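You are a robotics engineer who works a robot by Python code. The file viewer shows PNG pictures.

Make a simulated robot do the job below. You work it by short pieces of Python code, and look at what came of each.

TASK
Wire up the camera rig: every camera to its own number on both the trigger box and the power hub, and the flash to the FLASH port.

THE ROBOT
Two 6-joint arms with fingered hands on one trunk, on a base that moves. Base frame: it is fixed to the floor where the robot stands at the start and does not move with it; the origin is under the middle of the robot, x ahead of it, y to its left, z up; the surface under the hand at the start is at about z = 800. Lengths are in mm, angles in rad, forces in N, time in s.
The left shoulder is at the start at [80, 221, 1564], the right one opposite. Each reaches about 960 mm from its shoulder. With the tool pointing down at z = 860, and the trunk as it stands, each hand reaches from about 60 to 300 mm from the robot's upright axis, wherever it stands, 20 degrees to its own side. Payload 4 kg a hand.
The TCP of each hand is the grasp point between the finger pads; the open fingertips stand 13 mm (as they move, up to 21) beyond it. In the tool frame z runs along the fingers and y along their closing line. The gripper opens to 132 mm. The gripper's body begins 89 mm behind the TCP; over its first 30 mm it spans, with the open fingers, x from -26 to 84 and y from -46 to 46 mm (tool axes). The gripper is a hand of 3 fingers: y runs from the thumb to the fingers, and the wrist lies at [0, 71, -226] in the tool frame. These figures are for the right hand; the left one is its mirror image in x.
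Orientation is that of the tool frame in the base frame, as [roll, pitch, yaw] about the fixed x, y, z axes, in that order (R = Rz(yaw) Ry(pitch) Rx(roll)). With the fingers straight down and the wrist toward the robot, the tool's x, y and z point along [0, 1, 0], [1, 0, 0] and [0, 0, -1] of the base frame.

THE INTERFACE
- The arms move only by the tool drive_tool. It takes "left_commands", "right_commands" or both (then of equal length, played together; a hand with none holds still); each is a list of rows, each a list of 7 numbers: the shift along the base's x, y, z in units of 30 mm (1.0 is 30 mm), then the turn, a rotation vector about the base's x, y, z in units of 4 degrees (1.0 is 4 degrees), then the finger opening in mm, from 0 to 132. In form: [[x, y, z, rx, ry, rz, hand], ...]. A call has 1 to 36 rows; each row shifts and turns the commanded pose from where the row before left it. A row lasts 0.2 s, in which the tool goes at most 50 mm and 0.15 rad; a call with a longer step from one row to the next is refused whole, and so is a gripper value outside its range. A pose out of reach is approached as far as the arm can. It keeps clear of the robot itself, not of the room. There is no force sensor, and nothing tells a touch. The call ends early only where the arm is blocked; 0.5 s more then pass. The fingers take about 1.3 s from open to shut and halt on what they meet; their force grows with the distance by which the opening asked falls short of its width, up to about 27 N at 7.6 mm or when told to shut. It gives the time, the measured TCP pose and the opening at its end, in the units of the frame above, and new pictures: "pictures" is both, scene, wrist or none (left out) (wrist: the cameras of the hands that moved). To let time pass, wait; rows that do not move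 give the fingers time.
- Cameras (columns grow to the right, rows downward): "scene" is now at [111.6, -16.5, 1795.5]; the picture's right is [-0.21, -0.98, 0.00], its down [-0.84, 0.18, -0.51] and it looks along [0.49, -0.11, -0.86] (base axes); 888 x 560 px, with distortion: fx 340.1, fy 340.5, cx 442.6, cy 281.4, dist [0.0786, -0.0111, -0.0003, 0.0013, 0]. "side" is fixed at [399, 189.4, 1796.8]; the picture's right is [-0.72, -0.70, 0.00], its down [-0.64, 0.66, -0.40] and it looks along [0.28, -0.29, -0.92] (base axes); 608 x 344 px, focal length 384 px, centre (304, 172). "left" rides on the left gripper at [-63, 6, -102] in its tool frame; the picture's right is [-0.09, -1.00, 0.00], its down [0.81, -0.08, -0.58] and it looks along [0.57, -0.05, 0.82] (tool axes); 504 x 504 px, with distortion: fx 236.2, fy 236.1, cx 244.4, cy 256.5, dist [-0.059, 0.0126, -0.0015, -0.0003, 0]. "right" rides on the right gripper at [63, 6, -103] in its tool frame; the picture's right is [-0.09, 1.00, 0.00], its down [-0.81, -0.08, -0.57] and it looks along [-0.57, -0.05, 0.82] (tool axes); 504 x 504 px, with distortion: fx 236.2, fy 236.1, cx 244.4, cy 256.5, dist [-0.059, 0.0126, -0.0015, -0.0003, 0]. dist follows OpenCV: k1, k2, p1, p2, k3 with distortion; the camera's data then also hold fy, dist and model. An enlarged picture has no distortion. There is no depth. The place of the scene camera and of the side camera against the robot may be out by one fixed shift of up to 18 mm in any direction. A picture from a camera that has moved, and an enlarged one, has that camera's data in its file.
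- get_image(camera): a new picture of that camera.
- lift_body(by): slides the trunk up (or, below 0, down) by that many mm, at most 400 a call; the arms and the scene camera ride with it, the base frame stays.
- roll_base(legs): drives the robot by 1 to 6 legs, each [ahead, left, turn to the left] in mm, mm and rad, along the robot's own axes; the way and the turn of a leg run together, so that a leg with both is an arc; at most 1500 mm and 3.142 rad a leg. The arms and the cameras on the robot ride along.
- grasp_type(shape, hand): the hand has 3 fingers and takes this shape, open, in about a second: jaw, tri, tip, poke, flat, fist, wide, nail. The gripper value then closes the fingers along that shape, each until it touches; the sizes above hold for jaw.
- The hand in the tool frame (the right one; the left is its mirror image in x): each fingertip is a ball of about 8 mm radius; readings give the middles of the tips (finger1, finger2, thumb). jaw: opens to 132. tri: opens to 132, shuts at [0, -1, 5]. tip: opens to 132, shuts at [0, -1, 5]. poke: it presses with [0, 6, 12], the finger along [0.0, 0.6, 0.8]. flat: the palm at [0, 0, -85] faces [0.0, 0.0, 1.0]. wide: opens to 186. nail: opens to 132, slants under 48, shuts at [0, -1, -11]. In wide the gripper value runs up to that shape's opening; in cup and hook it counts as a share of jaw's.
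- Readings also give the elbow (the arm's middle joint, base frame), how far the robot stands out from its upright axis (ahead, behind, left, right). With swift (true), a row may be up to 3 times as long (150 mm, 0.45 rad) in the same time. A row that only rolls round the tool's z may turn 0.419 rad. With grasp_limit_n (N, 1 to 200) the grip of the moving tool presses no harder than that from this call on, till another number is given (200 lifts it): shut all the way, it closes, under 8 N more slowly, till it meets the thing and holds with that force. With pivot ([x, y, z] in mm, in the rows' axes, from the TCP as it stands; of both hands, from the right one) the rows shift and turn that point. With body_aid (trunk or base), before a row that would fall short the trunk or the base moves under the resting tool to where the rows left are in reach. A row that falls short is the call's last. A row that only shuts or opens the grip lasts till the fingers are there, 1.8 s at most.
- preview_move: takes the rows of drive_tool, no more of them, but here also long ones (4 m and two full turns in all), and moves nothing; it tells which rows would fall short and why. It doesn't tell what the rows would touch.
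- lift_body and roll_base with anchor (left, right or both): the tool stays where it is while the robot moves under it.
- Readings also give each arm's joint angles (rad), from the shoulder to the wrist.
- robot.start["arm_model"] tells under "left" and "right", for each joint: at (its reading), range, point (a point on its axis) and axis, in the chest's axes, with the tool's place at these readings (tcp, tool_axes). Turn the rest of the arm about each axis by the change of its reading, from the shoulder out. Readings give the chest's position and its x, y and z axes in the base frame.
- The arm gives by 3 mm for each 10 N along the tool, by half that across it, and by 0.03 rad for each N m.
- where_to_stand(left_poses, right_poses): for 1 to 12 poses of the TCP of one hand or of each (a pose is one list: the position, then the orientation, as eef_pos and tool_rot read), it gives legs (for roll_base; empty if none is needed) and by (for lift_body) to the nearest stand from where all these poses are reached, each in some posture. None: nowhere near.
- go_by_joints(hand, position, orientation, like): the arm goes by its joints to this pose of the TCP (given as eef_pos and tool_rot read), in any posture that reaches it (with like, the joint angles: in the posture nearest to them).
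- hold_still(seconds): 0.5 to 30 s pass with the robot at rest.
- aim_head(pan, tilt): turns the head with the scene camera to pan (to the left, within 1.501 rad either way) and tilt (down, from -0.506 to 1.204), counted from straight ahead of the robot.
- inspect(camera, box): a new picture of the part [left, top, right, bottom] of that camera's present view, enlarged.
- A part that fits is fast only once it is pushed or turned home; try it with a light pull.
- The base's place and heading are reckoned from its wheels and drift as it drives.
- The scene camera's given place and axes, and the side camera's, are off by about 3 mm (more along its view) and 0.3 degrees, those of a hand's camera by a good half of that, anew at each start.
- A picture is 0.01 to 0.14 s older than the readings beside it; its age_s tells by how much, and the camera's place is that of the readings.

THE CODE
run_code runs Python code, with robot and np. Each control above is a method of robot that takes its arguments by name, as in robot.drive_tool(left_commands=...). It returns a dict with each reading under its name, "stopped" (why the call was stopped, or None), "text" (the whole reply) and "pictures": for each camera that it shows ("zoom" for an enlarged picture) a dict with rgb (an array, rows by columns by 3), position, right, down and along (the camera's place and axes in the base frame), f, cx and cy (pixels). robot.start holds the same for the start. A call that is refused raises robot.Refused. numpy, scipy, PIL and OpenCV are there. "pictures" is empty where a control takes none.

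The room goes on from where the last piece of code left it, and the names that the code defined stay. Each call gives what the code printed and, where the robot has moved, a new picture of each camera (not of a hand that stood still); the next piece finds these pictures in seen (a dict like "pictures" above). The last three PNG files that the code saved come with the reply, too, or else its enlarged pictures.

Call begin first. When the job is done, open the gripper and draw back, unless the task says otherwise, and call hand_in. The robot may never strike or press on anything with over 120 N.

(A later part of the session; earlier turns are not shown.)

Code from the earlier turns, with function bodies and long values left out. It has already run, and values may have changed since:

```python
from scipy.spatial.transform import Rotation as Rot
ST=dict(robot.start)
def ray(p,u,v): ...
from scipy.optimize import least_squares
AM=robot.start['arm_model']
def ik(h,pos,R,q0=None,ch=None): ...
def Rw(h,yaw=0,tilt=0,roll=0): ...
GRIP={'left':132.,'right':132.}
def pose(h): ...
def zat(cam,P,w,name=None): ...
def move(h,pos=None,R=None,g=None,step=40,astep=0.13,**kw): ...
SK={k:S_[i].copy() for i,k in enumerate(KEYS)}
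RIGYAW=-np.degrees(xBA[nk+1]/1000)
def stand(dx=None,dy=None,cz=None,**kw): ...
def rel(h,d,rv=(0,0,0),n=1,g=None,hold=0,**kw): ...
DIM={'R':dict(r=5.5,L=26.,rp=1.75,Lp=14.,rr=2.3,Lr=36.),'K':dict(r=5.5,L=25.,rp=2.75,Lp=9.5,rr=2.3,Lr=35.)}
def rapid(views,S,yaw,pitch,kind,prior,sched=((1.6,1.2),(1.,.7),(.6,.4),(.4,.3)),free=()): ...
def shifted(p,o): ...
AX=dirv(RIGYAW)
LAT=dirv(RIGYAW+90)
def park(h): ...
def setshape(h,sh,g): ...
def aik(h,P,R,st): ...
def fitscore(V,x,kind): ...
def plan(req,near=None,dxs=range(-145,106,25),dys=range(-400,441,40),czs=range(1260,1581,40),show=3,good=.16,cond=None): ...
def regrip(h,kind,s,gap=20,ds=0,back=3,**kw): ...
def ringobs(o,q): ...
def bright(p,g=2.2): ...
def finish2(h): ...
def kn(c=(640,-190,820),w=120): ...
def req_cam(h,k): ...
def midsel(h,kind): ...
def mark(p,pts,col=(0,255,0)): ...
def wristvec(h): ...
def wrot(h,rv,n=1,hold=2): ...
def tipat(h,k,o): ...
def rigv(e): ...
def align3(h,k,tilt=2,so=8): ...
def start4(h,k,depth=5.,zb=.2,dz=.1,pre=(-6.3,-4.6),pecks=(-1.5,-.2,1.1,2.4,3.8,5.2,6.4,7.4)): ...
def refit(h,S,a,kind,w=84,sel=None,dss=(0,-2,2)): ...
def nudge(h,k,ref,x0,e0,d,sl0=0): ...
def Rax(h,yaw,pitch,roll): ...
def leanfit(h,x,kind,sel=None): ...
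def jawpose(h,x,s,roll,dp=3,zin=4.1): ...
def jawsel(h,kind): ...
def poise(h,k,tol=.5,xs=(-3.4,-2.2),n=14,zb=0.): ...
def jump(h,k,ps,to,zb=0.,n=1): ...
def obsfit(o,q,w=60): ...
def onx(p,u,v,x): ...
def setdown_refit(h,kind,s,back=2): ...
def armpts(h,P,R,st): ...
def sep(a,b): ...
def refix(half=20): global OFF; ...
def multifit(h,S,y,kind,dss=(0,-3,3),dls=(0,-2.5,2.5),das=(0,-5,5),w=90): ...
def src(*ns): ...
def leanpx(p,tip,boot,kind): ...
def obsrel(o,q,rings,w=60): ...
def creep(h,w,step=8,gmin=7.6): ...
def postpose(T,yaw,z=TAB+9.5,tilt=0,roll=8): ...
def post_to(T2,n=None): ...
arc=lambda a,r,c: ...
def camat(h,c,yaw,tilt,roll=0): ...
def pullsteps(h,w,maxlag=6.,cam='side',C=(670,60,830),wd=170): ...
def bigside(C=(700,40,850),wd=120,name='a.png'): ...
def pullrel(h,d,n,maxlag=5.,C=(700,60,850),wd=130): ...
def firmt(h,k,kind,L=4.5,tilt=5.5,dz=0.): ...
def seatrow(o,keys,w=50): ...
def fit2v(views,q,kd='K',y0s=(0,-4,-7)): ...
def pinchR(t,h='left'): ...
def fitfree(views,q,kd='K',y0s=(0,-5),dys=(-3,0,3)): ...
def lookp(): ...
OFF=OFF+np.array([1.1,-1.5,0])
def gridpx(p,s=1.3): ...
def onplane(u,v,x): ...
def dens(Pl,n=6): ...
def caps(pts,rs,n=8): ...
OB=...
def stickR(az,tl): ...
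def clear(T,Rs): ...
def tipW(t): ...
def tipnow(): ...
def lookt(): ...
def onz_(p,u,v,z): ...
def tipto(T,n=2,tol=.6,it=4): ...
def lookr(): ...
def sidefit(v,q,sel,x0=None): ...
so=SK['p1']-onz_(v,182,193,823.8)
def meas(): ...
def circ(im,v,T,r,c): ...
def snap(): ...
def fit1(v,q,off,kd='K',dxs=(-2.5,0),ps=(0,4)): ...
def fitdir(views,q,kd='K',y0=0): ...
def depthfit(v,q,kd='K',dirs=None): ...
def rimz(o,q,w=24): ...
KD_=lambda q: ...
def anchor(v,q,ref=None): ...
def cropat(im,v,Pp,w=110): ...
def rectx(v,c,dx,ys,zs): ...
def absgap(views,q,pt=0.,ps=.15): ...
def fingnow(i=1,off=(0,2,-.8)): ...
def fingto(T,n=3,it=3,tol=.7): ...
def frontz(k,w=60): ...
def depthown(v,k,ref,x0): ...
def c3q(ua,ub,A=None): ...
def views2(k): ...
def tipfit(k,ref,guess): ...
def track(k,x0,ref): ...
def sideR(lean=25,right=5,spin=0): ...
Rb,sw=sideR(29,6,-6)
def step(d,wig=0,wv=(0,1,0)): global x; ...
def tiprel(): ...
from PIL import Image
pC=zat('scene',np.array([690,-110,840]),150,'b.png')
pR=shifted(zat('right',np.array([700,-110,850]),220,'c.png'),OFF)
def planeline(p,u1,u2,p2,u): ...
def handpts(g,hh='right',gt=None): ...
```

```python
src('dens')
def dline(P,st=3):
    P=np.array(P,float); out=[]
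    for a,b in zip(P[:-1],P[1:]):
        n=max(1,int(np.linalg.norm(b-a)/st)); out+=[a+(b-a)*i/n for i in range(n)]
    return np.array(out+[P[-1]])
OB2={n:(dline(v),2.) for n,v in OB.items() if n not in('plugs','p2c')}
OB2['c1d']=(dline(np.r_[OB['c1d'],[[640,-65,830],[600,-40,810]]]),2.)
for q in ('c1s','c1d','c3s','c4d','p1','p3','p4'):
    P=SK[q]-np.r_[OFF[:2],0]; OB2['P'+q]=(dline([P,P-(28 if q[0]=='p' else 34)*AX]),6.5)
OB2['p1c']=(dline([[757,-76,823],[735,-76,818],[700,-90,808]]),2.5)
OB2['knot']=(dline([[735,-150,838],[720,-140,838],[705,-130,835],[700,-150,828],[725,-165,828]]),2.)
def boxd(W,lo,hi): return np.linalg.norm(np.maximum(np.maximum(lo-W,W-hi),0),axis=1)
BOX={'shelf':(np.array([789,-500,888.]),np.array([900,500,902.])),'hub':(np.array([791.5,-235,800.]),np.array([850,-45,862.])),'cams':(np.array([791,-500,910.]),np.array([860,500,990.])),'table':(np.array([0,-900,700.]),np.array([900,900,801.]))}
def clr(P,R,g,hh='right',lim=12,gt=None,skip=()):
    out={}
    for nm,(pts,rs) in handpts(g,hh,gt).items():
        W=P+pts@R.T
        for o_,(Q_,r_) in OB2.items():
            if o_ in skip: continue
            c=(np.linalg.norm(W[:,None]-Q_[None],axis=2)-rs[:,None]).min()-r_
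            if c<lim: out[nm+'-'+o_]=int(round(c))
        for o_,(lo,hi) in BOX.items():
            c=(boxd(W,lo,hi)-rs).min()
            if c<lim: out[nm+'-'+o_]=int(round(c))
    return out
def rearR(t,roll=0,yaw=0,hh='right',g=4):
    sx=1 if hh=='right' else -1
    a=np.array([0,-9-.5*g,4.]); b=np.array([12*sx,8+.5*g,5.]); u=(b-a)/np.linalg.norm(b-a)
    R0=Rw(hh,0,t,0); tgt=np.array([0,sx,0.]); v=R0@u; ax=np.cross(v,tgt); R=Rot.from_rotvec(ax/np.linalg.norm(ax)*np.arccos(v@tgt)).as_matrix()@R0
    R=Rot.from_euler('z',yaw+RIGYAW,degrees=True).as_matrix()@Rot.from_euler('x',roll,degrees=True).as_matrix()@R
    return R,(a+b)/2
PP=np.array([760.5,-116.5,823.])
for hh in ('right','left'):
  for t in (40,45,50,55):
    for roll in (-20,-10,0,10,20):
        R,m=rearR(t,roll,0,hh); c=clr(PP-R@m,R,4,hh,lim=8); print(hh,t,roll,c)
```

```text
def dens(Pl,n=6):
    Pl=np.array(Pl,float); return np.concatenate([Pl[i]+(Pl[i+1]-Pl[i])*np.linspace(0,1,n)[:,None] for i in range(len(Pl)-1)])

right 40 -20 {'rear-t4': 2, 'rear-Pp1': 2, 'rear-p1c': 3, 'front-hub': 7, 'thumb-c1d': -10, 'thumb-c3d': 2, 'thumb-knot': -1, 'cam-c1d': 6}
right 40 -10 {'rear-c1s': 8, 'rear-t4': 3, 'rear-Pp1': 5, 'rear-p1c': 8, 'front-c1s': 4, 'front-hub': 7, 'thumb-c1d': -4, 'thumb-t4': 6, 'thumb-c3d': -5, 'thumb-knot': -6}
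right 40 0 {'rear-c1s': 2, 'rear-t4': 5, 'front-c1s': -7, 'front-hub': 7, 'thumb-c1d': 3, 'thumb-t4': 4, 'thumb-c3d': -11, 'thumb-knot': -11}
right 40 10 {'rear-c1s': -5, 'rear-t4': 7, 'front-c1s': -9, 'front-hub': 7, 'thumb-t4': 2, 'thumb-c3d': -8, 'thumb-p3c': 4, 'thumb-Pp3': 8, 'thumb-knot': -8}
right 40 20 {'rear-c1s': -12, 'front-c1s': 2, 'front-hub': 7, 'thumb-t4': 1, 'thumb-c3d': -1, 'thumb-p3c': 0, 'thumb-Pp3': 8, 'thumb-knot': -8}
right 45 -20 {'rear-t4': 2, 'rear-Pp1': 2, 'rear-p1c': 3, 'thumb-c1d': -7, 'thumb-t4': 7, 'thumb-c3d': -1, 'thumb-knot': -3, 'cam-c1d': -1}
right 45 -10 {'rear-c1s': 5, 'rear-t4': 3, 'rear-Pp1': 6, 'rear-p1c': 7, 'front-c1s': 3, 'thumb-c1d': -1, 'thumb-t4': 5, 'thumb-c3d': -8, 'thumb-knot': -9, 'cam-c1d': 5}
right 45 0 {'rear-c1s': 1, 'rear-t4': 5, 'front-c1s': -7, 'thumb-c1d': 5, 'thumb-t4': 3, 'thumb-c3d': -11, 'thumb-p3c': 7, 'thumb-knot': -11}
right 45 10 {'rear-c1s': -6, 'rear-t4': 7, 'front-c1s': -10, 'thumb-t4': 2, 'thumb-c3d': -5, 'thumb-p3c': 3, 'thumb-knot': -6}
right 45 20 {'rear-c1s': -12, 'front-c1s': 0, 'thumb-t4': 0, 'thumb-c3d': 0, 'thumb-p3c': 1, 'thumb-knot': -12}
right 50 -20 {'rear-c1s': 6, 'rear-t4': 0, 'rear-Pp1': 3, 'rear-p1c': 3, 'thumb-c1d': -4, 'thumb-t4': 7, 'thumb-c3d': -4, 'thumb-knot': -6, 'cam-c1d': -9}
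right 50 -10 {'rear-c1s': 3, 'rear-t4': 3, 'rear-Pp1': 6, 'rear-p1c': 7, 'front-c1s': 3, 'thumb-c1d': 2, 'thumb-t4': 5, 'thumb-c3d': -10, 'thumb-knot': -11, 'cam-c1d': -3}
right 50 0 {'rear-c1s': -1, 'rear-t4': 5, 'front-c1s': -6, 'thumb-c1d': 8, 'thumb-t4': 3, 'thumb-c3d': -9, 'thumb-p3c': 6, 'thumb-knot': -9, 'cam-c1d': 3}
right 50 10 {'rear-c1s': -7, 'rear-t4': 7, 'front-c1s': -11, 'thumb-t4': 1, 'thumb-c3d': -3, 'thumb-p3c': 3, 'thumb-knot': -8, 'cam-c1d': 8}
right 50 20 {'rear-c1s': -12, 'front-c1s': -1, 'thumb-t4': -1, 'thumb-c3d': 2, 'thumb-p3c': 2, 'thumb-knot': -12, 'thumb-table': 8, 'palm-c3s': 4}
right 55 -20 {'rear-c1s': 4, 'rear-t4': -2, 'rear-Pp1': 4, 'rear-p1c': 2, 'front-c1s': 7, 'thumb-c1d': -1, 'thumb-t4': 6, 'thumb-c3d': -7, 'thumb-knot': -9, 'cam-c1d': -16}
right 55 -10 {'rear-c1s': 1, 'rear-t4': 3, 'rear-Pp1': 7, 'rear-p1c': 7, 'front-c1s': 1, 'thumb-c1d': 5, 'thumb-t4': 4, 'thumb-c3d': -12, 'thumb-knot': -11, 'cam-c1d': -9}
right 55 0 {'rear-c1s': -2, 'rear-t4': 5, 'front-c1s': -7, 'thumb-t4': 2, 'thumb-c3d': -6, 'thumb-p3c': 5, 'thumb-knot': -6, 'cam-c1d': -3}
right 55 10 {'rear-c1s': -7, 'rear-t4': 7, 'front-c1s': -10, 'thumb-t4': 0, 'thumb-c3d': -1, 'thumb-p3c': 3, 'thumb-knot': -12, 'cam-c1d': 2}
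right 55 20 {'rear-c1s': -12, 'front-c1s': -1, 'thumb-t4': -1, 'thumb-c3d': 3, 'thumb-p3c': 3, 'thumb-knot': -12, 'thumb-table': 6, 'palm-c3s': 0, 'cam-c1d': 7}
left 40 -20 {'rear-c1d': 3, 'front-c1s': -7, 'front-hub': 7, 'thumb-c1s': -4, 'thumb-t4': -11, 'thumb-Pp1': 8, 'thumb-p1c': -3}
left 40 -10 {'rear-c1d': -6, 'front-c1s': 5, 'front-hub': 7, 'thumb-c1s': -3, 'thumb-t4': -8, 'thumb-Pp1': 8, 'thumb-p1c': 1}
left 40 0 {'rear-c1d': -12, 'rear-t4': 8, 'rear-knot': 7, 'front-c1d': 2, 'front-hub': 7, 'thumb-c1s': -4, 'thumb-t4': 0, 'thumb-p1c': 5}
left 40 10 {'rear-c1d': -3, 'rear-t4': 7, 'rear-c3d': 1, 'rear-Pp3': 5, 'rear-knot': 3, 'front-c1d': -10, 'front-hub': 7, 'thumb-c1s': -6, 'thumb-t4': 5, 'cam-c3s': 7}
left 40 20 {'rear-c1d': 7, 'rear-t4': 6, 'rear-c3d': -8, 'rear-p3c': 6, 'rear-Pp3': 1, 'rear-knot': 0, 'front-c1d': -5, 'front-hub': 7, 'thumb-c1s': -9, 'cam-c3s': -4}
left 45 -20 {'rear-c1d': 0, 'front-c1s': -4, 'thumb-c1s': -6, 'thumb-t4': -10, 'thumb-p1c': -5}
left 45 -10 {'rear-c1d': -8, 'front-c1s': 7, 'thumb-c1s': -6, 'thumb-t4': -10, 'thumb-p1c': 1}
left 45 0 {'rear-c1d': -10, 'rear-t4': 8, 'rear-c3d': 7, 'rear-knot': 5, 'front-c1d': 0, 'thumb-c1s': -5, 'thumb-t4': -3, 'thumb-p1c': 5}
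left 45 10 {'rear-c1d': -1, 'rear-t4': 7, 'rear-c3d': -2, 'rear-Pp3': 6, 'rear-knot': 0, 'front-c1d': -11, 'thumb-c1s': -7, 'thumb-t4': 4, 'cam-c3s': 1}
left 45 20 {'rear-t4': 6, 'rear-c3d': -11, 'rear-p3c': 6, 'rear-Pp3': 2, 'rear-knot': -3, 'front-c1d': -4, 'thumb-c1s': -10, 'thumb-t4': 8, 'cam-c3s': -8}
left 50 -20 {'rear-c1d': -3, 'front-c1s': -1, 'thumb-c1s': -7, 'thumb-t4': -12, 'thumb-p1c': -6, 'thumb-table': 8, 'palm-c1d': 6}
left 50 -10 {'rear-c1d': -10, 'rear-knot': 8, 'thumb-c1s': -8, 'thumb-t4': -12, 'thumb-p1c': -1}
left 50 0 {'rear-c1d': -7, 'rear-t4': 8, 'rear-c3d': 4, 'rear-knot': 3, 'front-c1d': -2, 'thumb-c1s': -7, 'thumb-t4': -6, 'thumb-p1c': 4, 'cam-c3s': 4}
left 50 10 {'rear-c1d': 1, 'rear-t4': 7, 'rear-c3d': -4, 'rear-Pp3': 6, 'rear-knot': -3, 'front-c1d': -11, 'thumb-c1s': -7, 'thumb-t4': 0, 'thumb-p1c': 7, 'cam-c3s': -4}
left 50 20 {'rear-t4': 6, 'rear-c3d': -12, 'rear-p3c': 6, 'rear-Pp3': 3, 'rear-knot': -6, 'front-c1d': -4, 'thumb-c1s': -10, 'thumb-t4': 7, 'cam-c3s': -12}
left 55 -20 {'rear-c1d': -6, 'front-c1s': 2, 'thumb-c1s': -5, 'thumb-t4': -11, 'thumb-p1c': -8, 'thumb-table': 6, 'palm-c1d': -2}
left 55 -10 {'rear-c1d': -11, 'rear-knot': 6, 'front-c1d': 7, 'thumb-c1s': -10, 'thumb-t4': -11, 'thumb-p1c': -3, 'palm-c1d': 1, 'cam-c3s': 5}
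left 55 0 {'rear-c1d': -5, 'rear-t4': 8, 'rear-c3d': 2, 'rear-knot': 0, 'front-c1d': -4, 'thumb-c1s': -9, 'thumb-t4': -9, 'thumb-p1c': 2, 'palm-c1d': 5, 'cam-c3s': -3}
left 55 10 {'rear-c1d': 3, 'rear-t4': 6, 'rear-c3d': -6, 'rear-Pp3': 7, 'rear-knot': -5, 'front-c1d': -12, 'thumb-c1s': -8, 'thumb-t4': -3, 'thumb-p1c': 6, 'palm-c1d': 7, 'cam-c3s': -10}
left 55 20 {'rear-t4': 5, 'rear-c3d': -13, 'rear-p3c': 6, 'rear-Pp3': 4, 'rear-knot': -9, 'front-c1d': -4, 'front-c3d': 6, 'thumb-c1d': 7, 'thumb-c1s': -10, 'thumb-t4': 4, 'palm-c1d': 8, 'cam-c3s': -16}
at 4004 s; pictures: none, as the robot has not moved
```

```python
for t in (25,30,35,40):
    for roll in (-25,-20,-15,-10,-5):
        R,m=rearR(t,roll,0,'right'); c=clr(PP-R@m,R,4,'right',lim=6); print(t,roll,c)
```

```text
25 -25 {'rear-t4': 1, 'rear-Pp1': -3, 'rear-p1c': 1, 'front-hub': 3, 'thumb-c1d': -7}
25 -20 {'rear-t4': 2, 'rear-Pp1': -1, 'rear-p1c': 3, 'front-hub': 3, 'thumb-c1d': -10, 'thumb-knot': 6}
25 -15 {'rear-t4': 3, 'rear-Pp1': 2, 'rear-p1c': 6, 'front-hub': 3, 'thumb-c1d': -12, 'thumb-knot': 3, 'palm-c1s': 6, 'palm-Pc1s': 4}
25 -10 {'rear-t4': 3, 'rear-Pp1': 4, 'front-c1s': 5, 'front-Pc1s': 6, 'front-hub': 3, 'thumb-c1d': -12, 'thumb-c3d': 3, 'thumb-knot': 0, 'palm-c1s': 1, 'palm-Pc1s': 0}
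25 -5 {'rear-t4': 4, 'front-c1s': -2, 'front-Pc1s': -1, 'front-hub': 3, 'thumb-c1d': -8, 'thumb-c3d': -1, 'thumb-knot': -2, 'palm-c1s': -1, 'palm-Pc1s': -4}
30 -25 {'rear-t4': 1, 'rear-Pp1': -2, 'rear-p1c': 0, 'front-hub': 5, 'thumb-c1d': -10}
30 -20 {'rear-t4': 2, 'rear-Pp1': 0, 'rear-p1c': 3, 'front-hub': 5, 'thumb-c1d': -11, 'thumb-knot': 4}
30 -15 {'rear-t4': 3, 'rear-Pp1': 2, 'rear-p1c': 5, 'front-hub': 5, 'thumb-c1d': -11, 'thumb-c3d': 4, 'thumb-knot': 1}
30 -10 {'rear-t4': 3, 'rear-Pp1': 4, 'front-c1s': 5, 'front-hub': 5, 'thumb-c1d': -9, 'thumb-c3d': 1, 'thumb-knot': -2}
30 -5 {'rear-t4': 4, 'front-c1s': -1, 'front-Pc1s': 5, 'front-hub': 5, 'thumb-c1d': -5, 'thumb-c3d': -3, 'thumb-knot': -4, 'palm-Pc1s': 4}
35 -25 {'rear-t4': 1, 'rear-Pp1': -1, 'rear-p1c': 0, 'front-hub': 6, 'thumb-c1d': -12, 'thumb-knot': 4}
35 -20 {'rear-t4': 2, 'rear-Pp1': 1, 'rear-p1c': 3, 'front-hub': 6, 'thumb-c1d': -12, 'thumb-c3d': 5, 'thumb-knot': 2}
35 -15 {'rear-t4': 3, 'rear-Pp1': 3, 'rear-p1c': 5, 'front-hub': 6, 'thumb-c1d': -9, 'thumb-c3d': 1, 'thumb-knot': -1}
35 -10 {'rear-t4': 3, 'rear-Pp1': 5, 'front-c1s': 5, 'front-hub': 6, 'thumb-c1d': -7, 'thumb-c3d': -2, 'thumb-knot': -4}
35 -5 {'rear-t4': 4, 'front-c1s': -1, 'front-hub': 6, 'thumb-c1d': -3, 'thumb-t4': 6, 'thumb-c3d': -6, 'thumb-knot': -6}
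40 -25 {'rear-t4': 1, 'rear-Pp1': 0, 'rear-p1c': 1, 'thumb-c1d': -12, 'thumb-c3d': 5, 'thumb-knot': 2, 'cam-c1d': 3}
40 -20 {'rear-t4': 2, 'rear-Pp1': 2, 'rear-p1c': 3, 'thumb-c1d': -10, 'thumb-c3d': 2, 'thumb-knot': -1, 'cam-c1d': 6}
40 -15 {'rear-t4': 3, 'rear-Pp1': 3, 'rear-p1c': 5, 'thumb-c1d': -7, 'thumb-c3d': -2, 'thumb-knot': -3}
40 -10 {'rear-t4': 3, 'rear-Pp1': 5, 'front-c1s': 4, 'thumb-c1d': -4, 'thumb-c3d': -5, 'thumb-knot': -6}
40 -5 {'rear-c1s': 5, 'rear-t4': 4, 'front-c1s': -1, 'thumb-c1d': -1, 'thumb-t4': 5, 'thumb-c3d': -9, 'thumb-knot': -8}
at 4004 s; pictures: none, as the robot has not moved
```

```python
RP,mP=rearR(37,-11,0,'right'); P_fin=PP-RP@mP
ALLP=np.concatenate([v[0] for v in OB2.values()]); ALLR=np.concatenate([np.full(len(v[0]),v[1]) for v in OB2.values()])
from scipy.spatial import cKDTree
TREES={n:(cKDTree(v[0]),v[1]) for n,v in OB2.items()}
WT={'c1d':1.,'c1s':1.5,'c3d':1.5,'knot':1.2,'t4':.7,'p1c':.7,'p3c':.7,'c3s':1}
def pen(P,R,g,marg=5):
    H=handpts(g); pts=np.concatenate([v[0] for v in H.values()]); rs=np.concatenate([v[1] for v in H.values()]); W=P+pts@R.T; out=[]
    for n,(T_,r_) in TREES.items():
        c=(T_.query(W)[0]-rs-r_).min(); out.append(WT.get(n,2.5)*max(0,marg-c))
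    for n,(lo,hi) in BOX.items(): out.append(3*max(0,marg-(boxd(W,lo,hi)-rs).min()))
    # own plug p2
    c=(cKDTree(dline([[789,-118,824],[765,-117,823]])).query(W)[0]-rs-6).min(); out.append(2*max(0,0-c))
    return np.array(out)
ds=np.array([130,105,85,70,55,42,30,20,10,0.]); zt=RP[:,2]; uu=np.array([0,1.,0]); uu-=zt*(uu@zt); uu/=np.linalg.norm(uu); nn=np.cross(zt,uu); nn*=np.sign(nn[2])
def wp(v):
    v=np.r_[v.reshape(-1,3),[[0,0,16]]]; return [(P_fin-zt*d+nn*a+uu*b,g_) for d,(a,b,g_) in zip(ds,v)],v
def cost(v):
    W,v=wp(v); r=[]
    for (Pa,ga),(Pb,gb) in zip(W[:-1],W[1:]):
        for f_ in (0,.5): r.append(pen(Pa+(Pb-Pa)*f_,RP,ga+(gb-ga)*f_))
    r.append((np.diff(v,2,axis=0)*[.25,.25,.1]).ravel()); r.append((np.diff(v,axis=0)*[.15,.15,.05]).ravel())
    return np.concatenate(r)
best=None
for g0,u0,n0 in ((70,0,10),(55,-5,10),(85,0,20)):
    v0=np.c_[np.interp(ds,[0,30,130],[0,n0,n0]),np.interp(ds,[0,30,130],[0,u0,u0]),np.interp(ds,[0,40,130],[16,g0,g0])][:-1]
    s=least_squares(cost,v0.ravel(),bounds=(np.tile([-30,-40,10],9),np.tile([50,40,110],9)),diff_step=None,max_nfev=25,x_scale=5.)
    print(g0,s.cost)
    if best is None or s.cost<best.cost: best=s
WP,vv=wp(best.x)
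for (P,g_),v_,d in zip(WP,vv,ds): print(d,v_.round(),P.round(),clr(P,RP,g_,lim=4))
```

```text
70 271.0670320511278
55 271.2703409796452
85 271.07434036165915
130.0 [ 21. -15.  85.] [ 698. -118.  946.] {}
105.0 [ 21. -15.  81.] [ 714. -120.  927.] {}
85.0 [ 21. -15.  76.] [ 726. -123.  911.] {}
70.0 [ 21. -15.  70.] [ 735. -124.  899.] {}
55.0 [ 21. -14.  61.] [ 744. -125.  888.] {}
42.0 [ 20. -13.  50.] [ 752. -126.  877.] {}
30.0 [ 18. -12.  36.] [ 758. -126.  866.] {}
20.0 [ 15. -10.  17.] [ 761. -125.  856.] {'thumb-c1d': 0, 'thumb-c3d': 3}
10.0 [10. -5. 10.] [ 763. -121.  845.] {'front-hub': 4, 'thumb-c1d': -2, 'thumb-c3d': 2, 'thumb-knot': 3}
0.0 [ 0.  0. 16.] [ 762. -118.  830.] {'rear-Pp1': -1, 'rear-p1c': 3, 'front-hub': 4, 'thumb-c1d': -2, 'thumb-c3d': -8, 'thumb-knot': -10}
at 4004 s; pictures: none, as the robot has not moved
```

```python
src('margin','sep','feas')
for P in (WP[0][0]-zt*60,WP[0][0],WP[-1][0],WP[-1][0]+[8,0,0]):
    q,e=ik('right',P,RP); print(P.round(),np.round(q,2),round(e,2))
print(np.round(AM['right']['range'],2).tolist()); print(np.round(ST['right_joint angles'],2))
Po,Ro=camat('left',(620,170,1010),-50,35); print(Po.round(),ik('left',Po,Ro))
```

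```text
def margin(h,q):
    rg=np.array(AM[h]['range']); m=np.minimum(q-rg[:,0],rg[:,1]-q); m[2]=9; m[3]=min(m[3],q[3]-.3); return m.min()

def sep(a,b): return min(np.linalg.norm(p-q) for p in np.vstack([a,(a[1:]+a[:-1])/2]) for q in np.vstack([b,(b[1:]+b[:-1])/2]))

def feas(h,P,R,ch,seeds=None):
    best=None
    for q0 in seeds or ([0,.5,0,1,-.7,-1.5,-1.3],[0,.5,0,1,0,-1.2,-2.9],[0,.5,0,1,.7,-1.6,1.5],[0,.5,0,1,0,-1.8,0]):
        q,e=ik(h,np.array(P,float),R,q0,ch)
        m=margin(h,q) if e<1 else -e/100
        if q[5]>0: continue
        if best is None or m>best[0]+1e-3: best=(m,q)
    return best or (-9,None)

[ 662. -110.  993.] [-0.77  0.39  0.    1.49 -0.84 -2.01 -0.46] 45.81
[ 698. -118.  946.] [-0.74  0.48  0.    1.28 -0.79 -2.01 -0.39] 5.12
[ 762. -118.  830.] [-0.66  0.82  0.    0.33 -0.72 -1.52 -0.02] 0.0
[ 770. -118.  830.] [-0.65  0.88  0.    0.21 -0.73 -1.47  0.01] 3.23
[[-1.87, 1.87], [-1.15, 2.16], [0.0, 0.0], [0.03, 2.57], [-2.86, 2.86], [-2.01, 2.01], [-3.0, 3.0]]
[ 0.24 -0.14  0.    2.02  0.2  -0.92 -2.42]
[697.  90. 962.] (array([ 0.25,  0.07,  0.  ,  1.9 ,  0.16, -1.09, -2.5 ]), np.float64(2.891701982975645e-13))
at 4004 s; pictures: none, as the robot has not moved
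```

```python
req=[('right',P,RP) for P in (WP[0][0]-zt*30,WP[0][0],WP[4][0],WP[-1][0]+[8,0,0])]
st,m=plan(req,good=.3,show=6)
for c,yw,tl in (((620,170,1010),-50,35),((640,200,980),-60,40),((660,200,950),-65,45)):
    Po,Ro=camat('left',c,yw,tl); print(Po.round(),aik('left',Po,Ro,st)[0], sep(armpts('left',Po,Ro,st),armpts('right',WP[0][0],RP,st)).round(), sep(armpts('left',Po,Ro,st),armpts('right',WP[-1][0],RP,st)).round())
print(armpts('right',WP[-1][0],RP,st).round())
```

```text
plan [(0.3, [80, 120, 1460]), (0.33, [80, 160, 1460]), (0.3, [55, 160, 1420]), (0.29, [105, 120, 1460]), (0.31, [105, 200, 1420]), (0.34, [80, 200, 1420])]
[697.  90. 962.] 0.4328475009498455 170.0 146.0
[704. 105. 942.] 0.39640223375399464 218.0 171.0
[717.  97. 922.] 0.34673768475351946 239.0 177.0
[[ 726. -111.  877.]
 [ 685.  -83.  943.]
 [ 652.  -27. 1019.]
 [ 529.  -45. 1128.]
 [ 405.  -64. 1238.]]
at 4004 s; pictures: none, as the robot has not moved
```

```python
rel('right',[-40,0,80],n=3)
park('right'); park('left')
stand(80,160,1460)
print(pose('left')[0],pose('right')[0])
```

```text
base [ 79.48 152.06   0.03] chest [  84.84  152.47 1460.8 ]
[ 596.5   570.61 1090.6 ] [ 603.75 -269.43 1091.8 ]
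at 4013 s; pictures: scene, right, left, side
```

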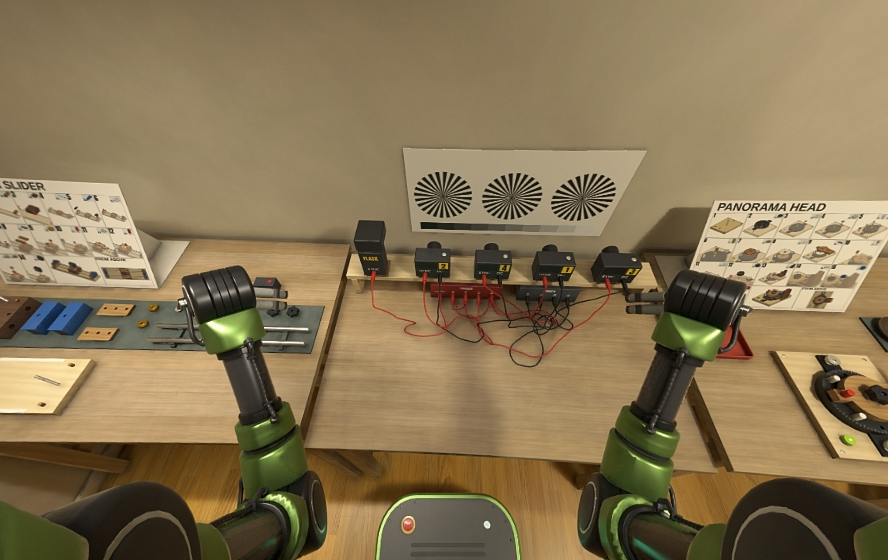

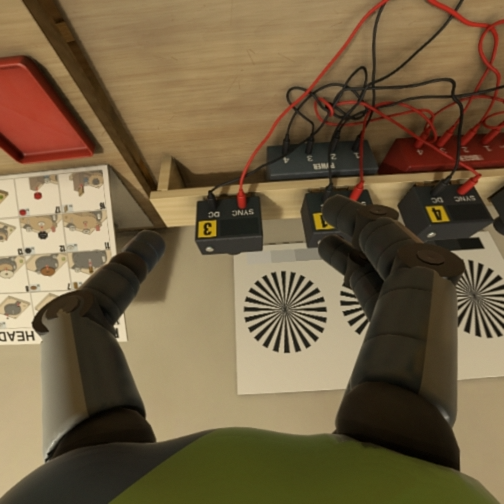

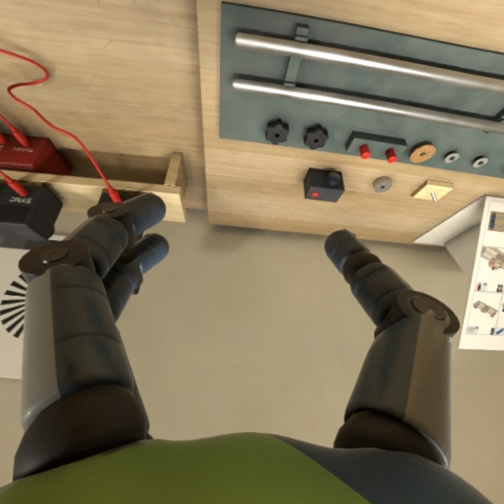

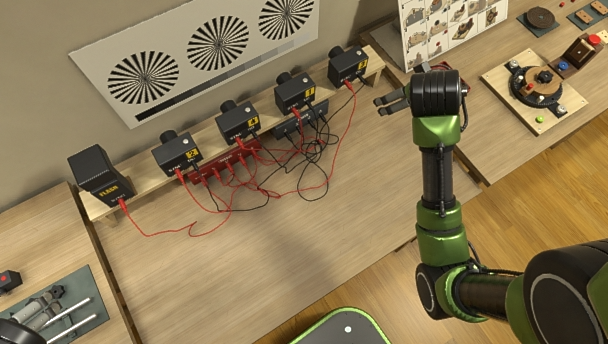

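```python
Po,Ro=camat('left',(630,230,985),-60,40); print(Po.round())
move('left',Po+[-30,40,70],Ro); move('left',Po,Ro)
move('right',WP[0][0]-zt*45,RP,g=85)
rel('right',[0,0,0],hold=2)
a=zat('right',np.array([750,-120,850]),200,'a.png'); b=zat('left',np.array([750,-120,860]),150,'b.png')
```

```text
[694. 135. 947.]
at 4020 s; pictures: scene, right, left, side, a.png, b.png
```

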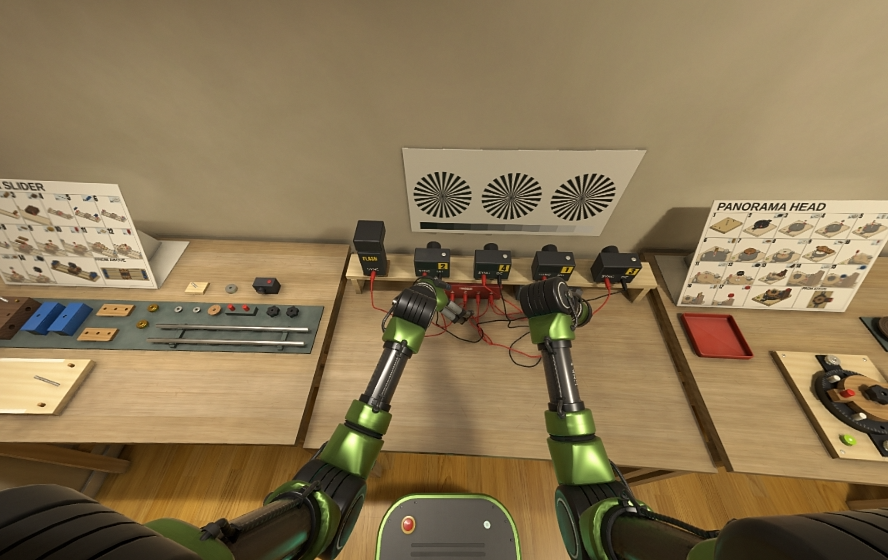

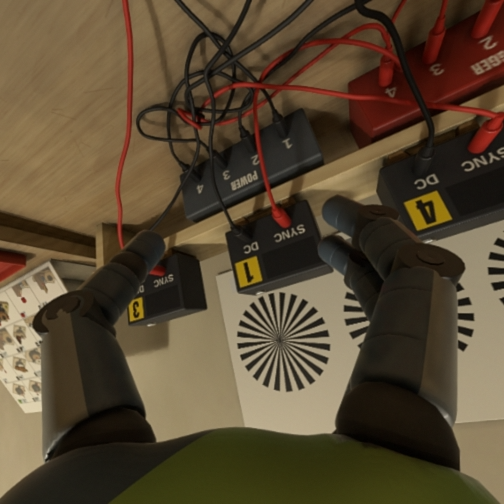

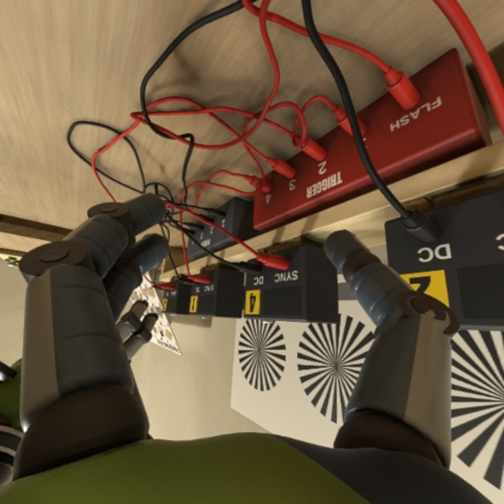

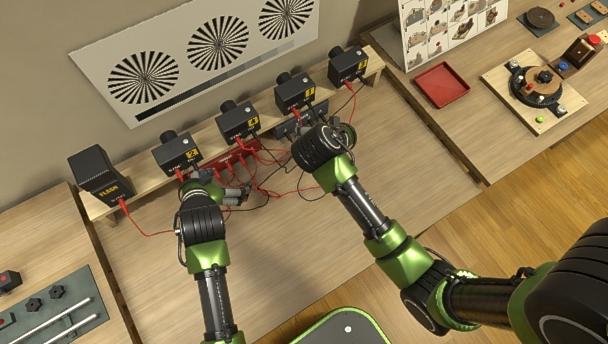

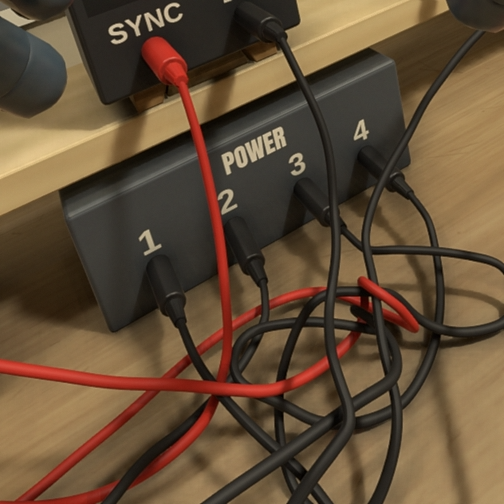

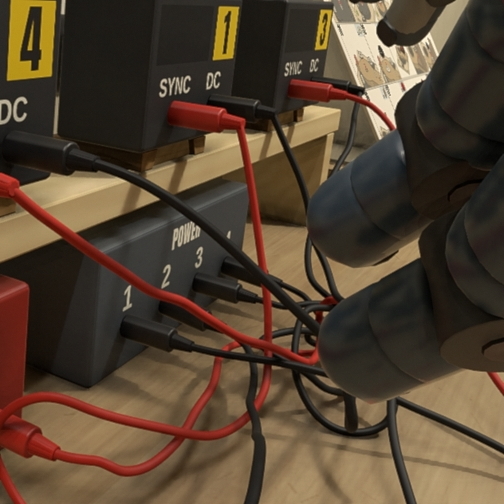

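```python
def fitp(views,q,prior=(4,4,4,2,2),x0=None,grid=(-3,0,3),sel=None):
    kd=KD_(q); best=None; x0=np.r_[SK[q]-.8*AX,RIGYAW,1.] if x0 is None else x0
    sel=sel or [('body',1,-3,-22),('body',-1,-3,-22),('rel',1),('rel',-1),('relend',[-45,-30,-15,0,15,30,45])]
    for dx in grid:
      for dy in grid:
        VS=[(v,sel) for v in views]; x,qq,im=rapid(VS,x0[:3]+[dx,dy,0],x0[3],x0[4],kd,list(prior),sched=((2.2,1.6),(1.3,1.),(.8,.6),(.5,.35))); sc=fitscore(VS,x,kd).mean()+fitscore([(v,[sel[-1]]) for v in views],x,kd).mean()*.5
        if best is None or sc>best[0]: best=(sc,x,im)
    return best
ims=[]
for q in ('p1','p3','p2'):
    vr=shifted(zat('right',SK[q]-OFF-20*AX,60),OFF); vl=shifted(zat('left',SK[q]-OFF-20*AX,40),OFF)
    sc,x,im=fitp([vr],q,prior=(4,4,.1,3,.5),x0=np.r_[SK[q]-.8*AX,RIGYAW,1.5 if q!='p2' else 3.5]); print(q,'right only',round(sc,2),(x[:3]-SK[q]).round(2),x[3:].round(1)); ims.append(im[0])
    if q!='p2':
        sc,x,im=fitp([vr,vl],q); print(q,'both',round(sc,2),(x[:3]-SK[q]).round(2),x[3:].round(1)); ims.append(im[1])
Image.fromarray(np.vstack([np.hstack(ims[:3]),np.hstack(ims[3:]+[ims[0]*0])])).save('a.png')
```

```text
p1 right only 1.35 [-2.93 -4.22  0.  ] [-1.7 -4.4]
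p1 both 1.28 [-1.38 -4.26 -0.45] [-1.5 -2.3]
p3 right only 0.89 [-1.96 -4.83 -0.02] [-0.1  1.5]
p3 both 0.99 [-1.77 -5.06 -0.57] [-0.3  0.8]
p2 right only 1.22 [-2.29 -3.96 -0.01] [-4.8  3.4]
at 4020 s; pictures: a.png
```

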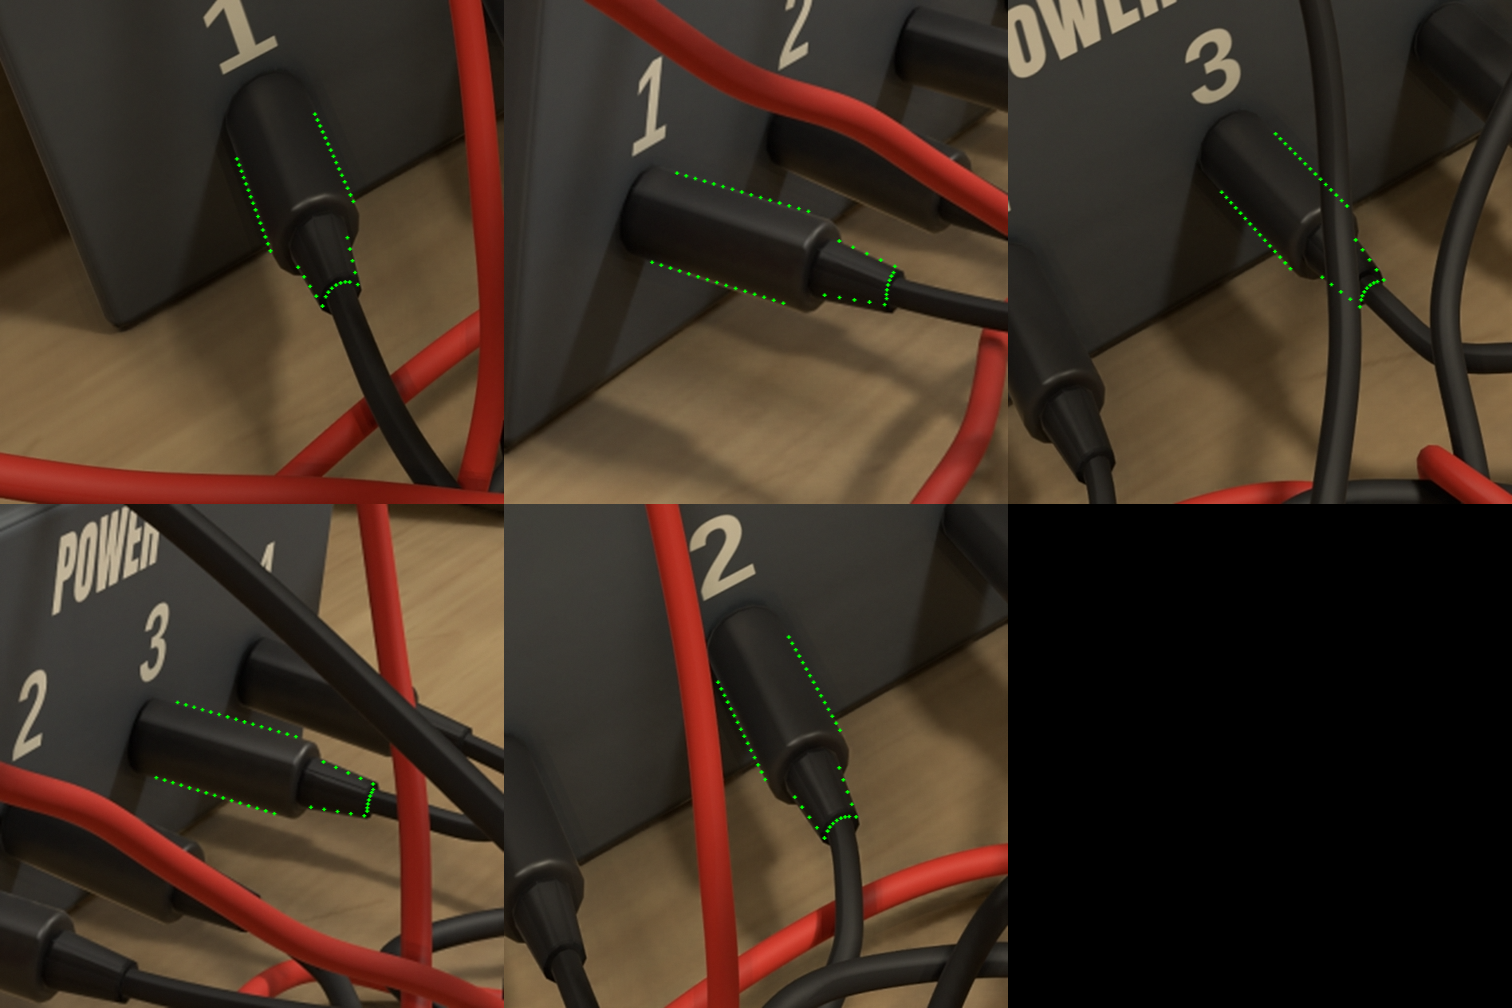

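```python
OFF=OFF+np.array([.8,4.6,.5]); SH=-np.array([.8,4.6,.5]); print(OFF)
rel('left',[0,0,-14],n=2,hold=3)
ims=[]; FIT={}
for q in ('p1','p2','p3'):
    vr=shifted(zat('right',SK[q]-OFF-20*AX,60),OFF); vl=shifted(zat('left',SK[q]-OFF-20*AX,40),OFF)
    sc,x,im=fitp([vr,vl],q,grid=(-1.5,0,1.5),prior=(3,3,3,4,4)); print(q,'both',round(sc,2),(x[:3]-SK[q]).round(2),x[3:].round(1)); ims+=im; FIT[q]=x
Image.fromarray(np.vstack([np.hstack(ims[0::2]),np.hstack(ims[1::2])])).save('a.png')
print(DIM['K'])
```

```text
[ 4.97 -1.36  0.5 ]
p1 both 1.08 [-0.73  0.35 -0.35] [-1.6 -2.6]
p2 both 0.99 [-1.06  0.49 -0.77] [-4.9  2.1]
p3 both 1.03 [-0.7  -0.64 -0.59] [-0.4 -0. ]
{'r': 5.9, 'L': 25.0, 'rp': 2.75, 'Lp': 9.5, 'rr': 2.3, 'Lr': 35.6, 'rt': 2.2}
at 4021 s; pictures: scene, left, side, a.png
```

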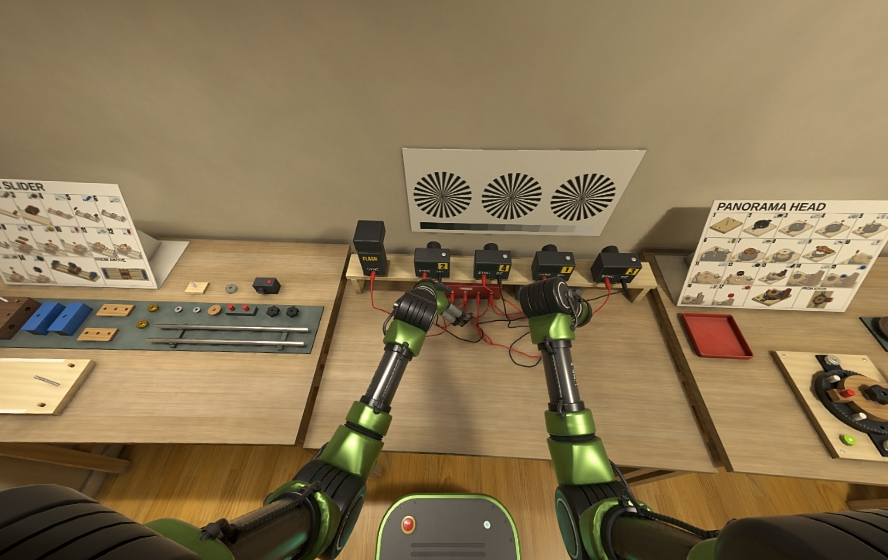

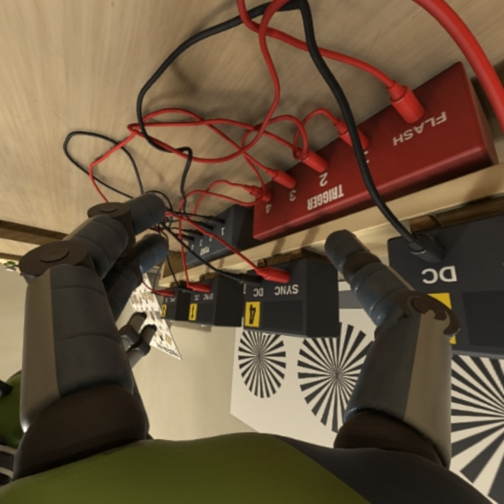

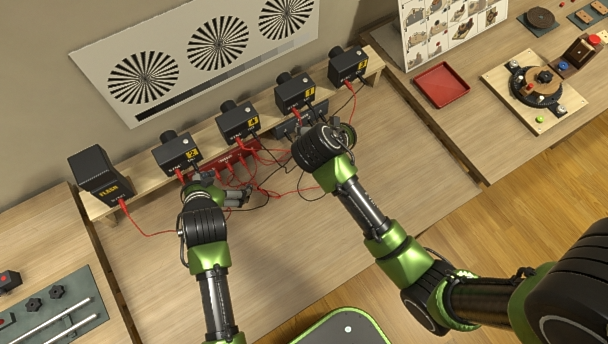

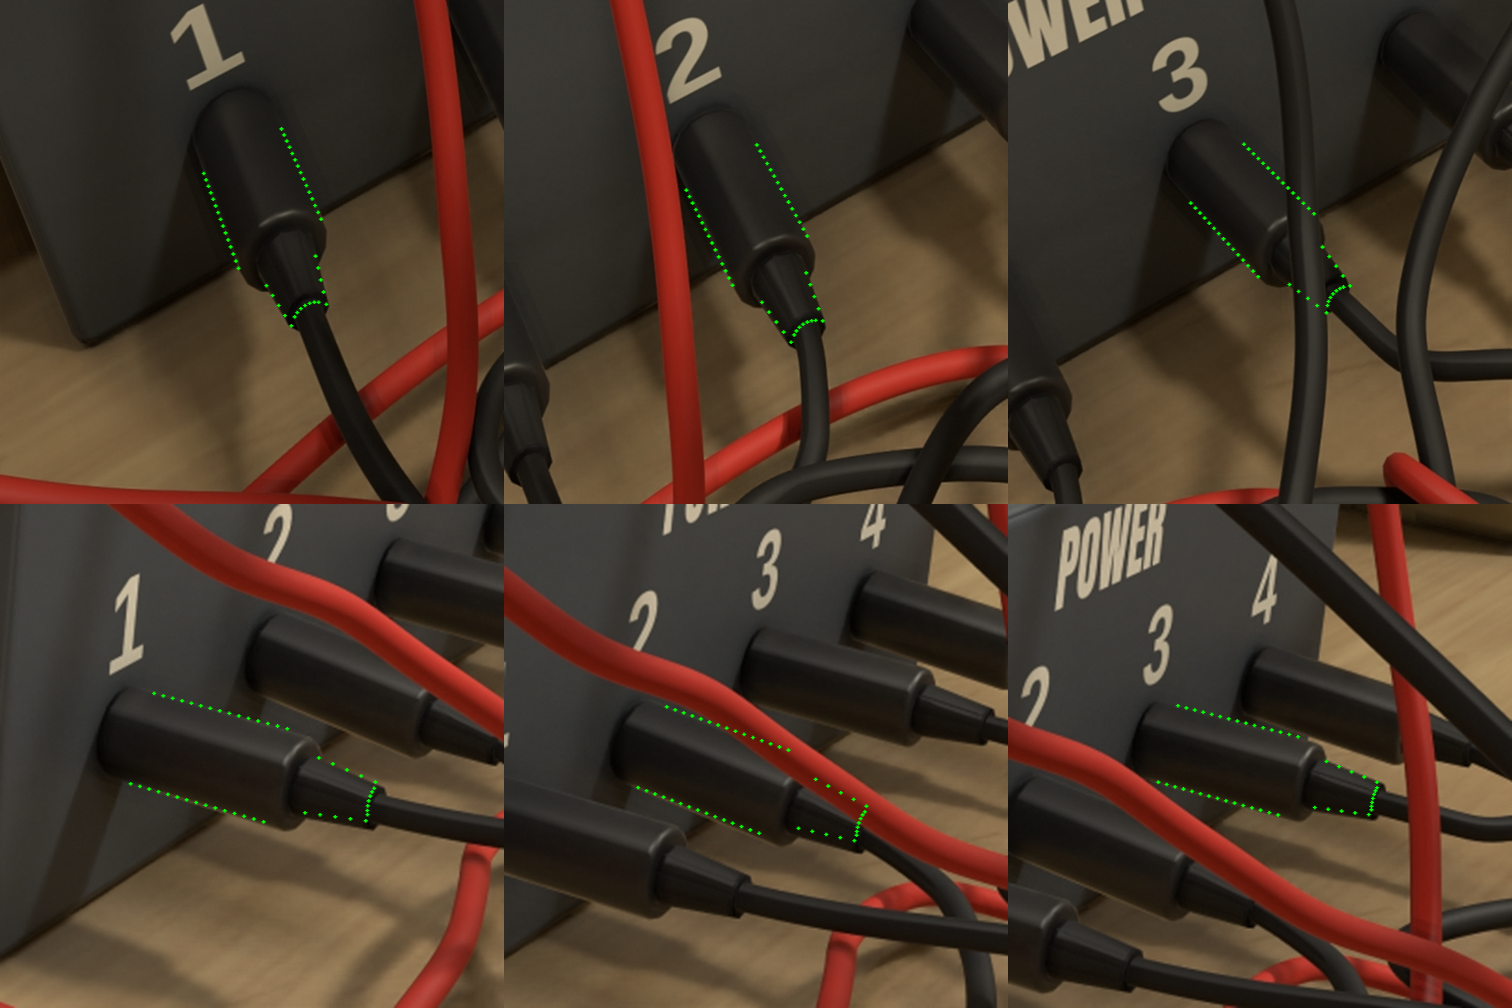

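```python
rel('left',[0,0,62],n=3,hold=3)
ims=[]; FIT={}
for q in ('p1','p2','p3'):
    vr=shifted(zat('right',SK[q]-OFF-20*AX,60),OFF); vl=shifted(zat('left',SK[q]-OFF-20*AX,40),OFF)
    sc,x,im=fitp([vr,vl],q,grid=(-1.5,0,1.5),prior=(3,3,3,4,4)); print(q,'both',round(sc,2),(x[:3]-SK[q]).round(2),x[3:].round(1)); ims+=im; FIT[q]=x
Image.fromarray(np.vstack([np.hstack(ims[0::2]),np.hstack(ims[1::2])])).save('a.png')
```

```text
p1 both 1.22 [-0.65  0.36  0.55] [-1.6 -1.9]
p2 both 1.2 [-1.27  0.52 -0.32] [-5.   2.9]
p3 both 1.06 [-0.79 -0.47 -0.44] [-0.4 -1.3]
at 4022 s; pictures: scene, left, side, a.png
```

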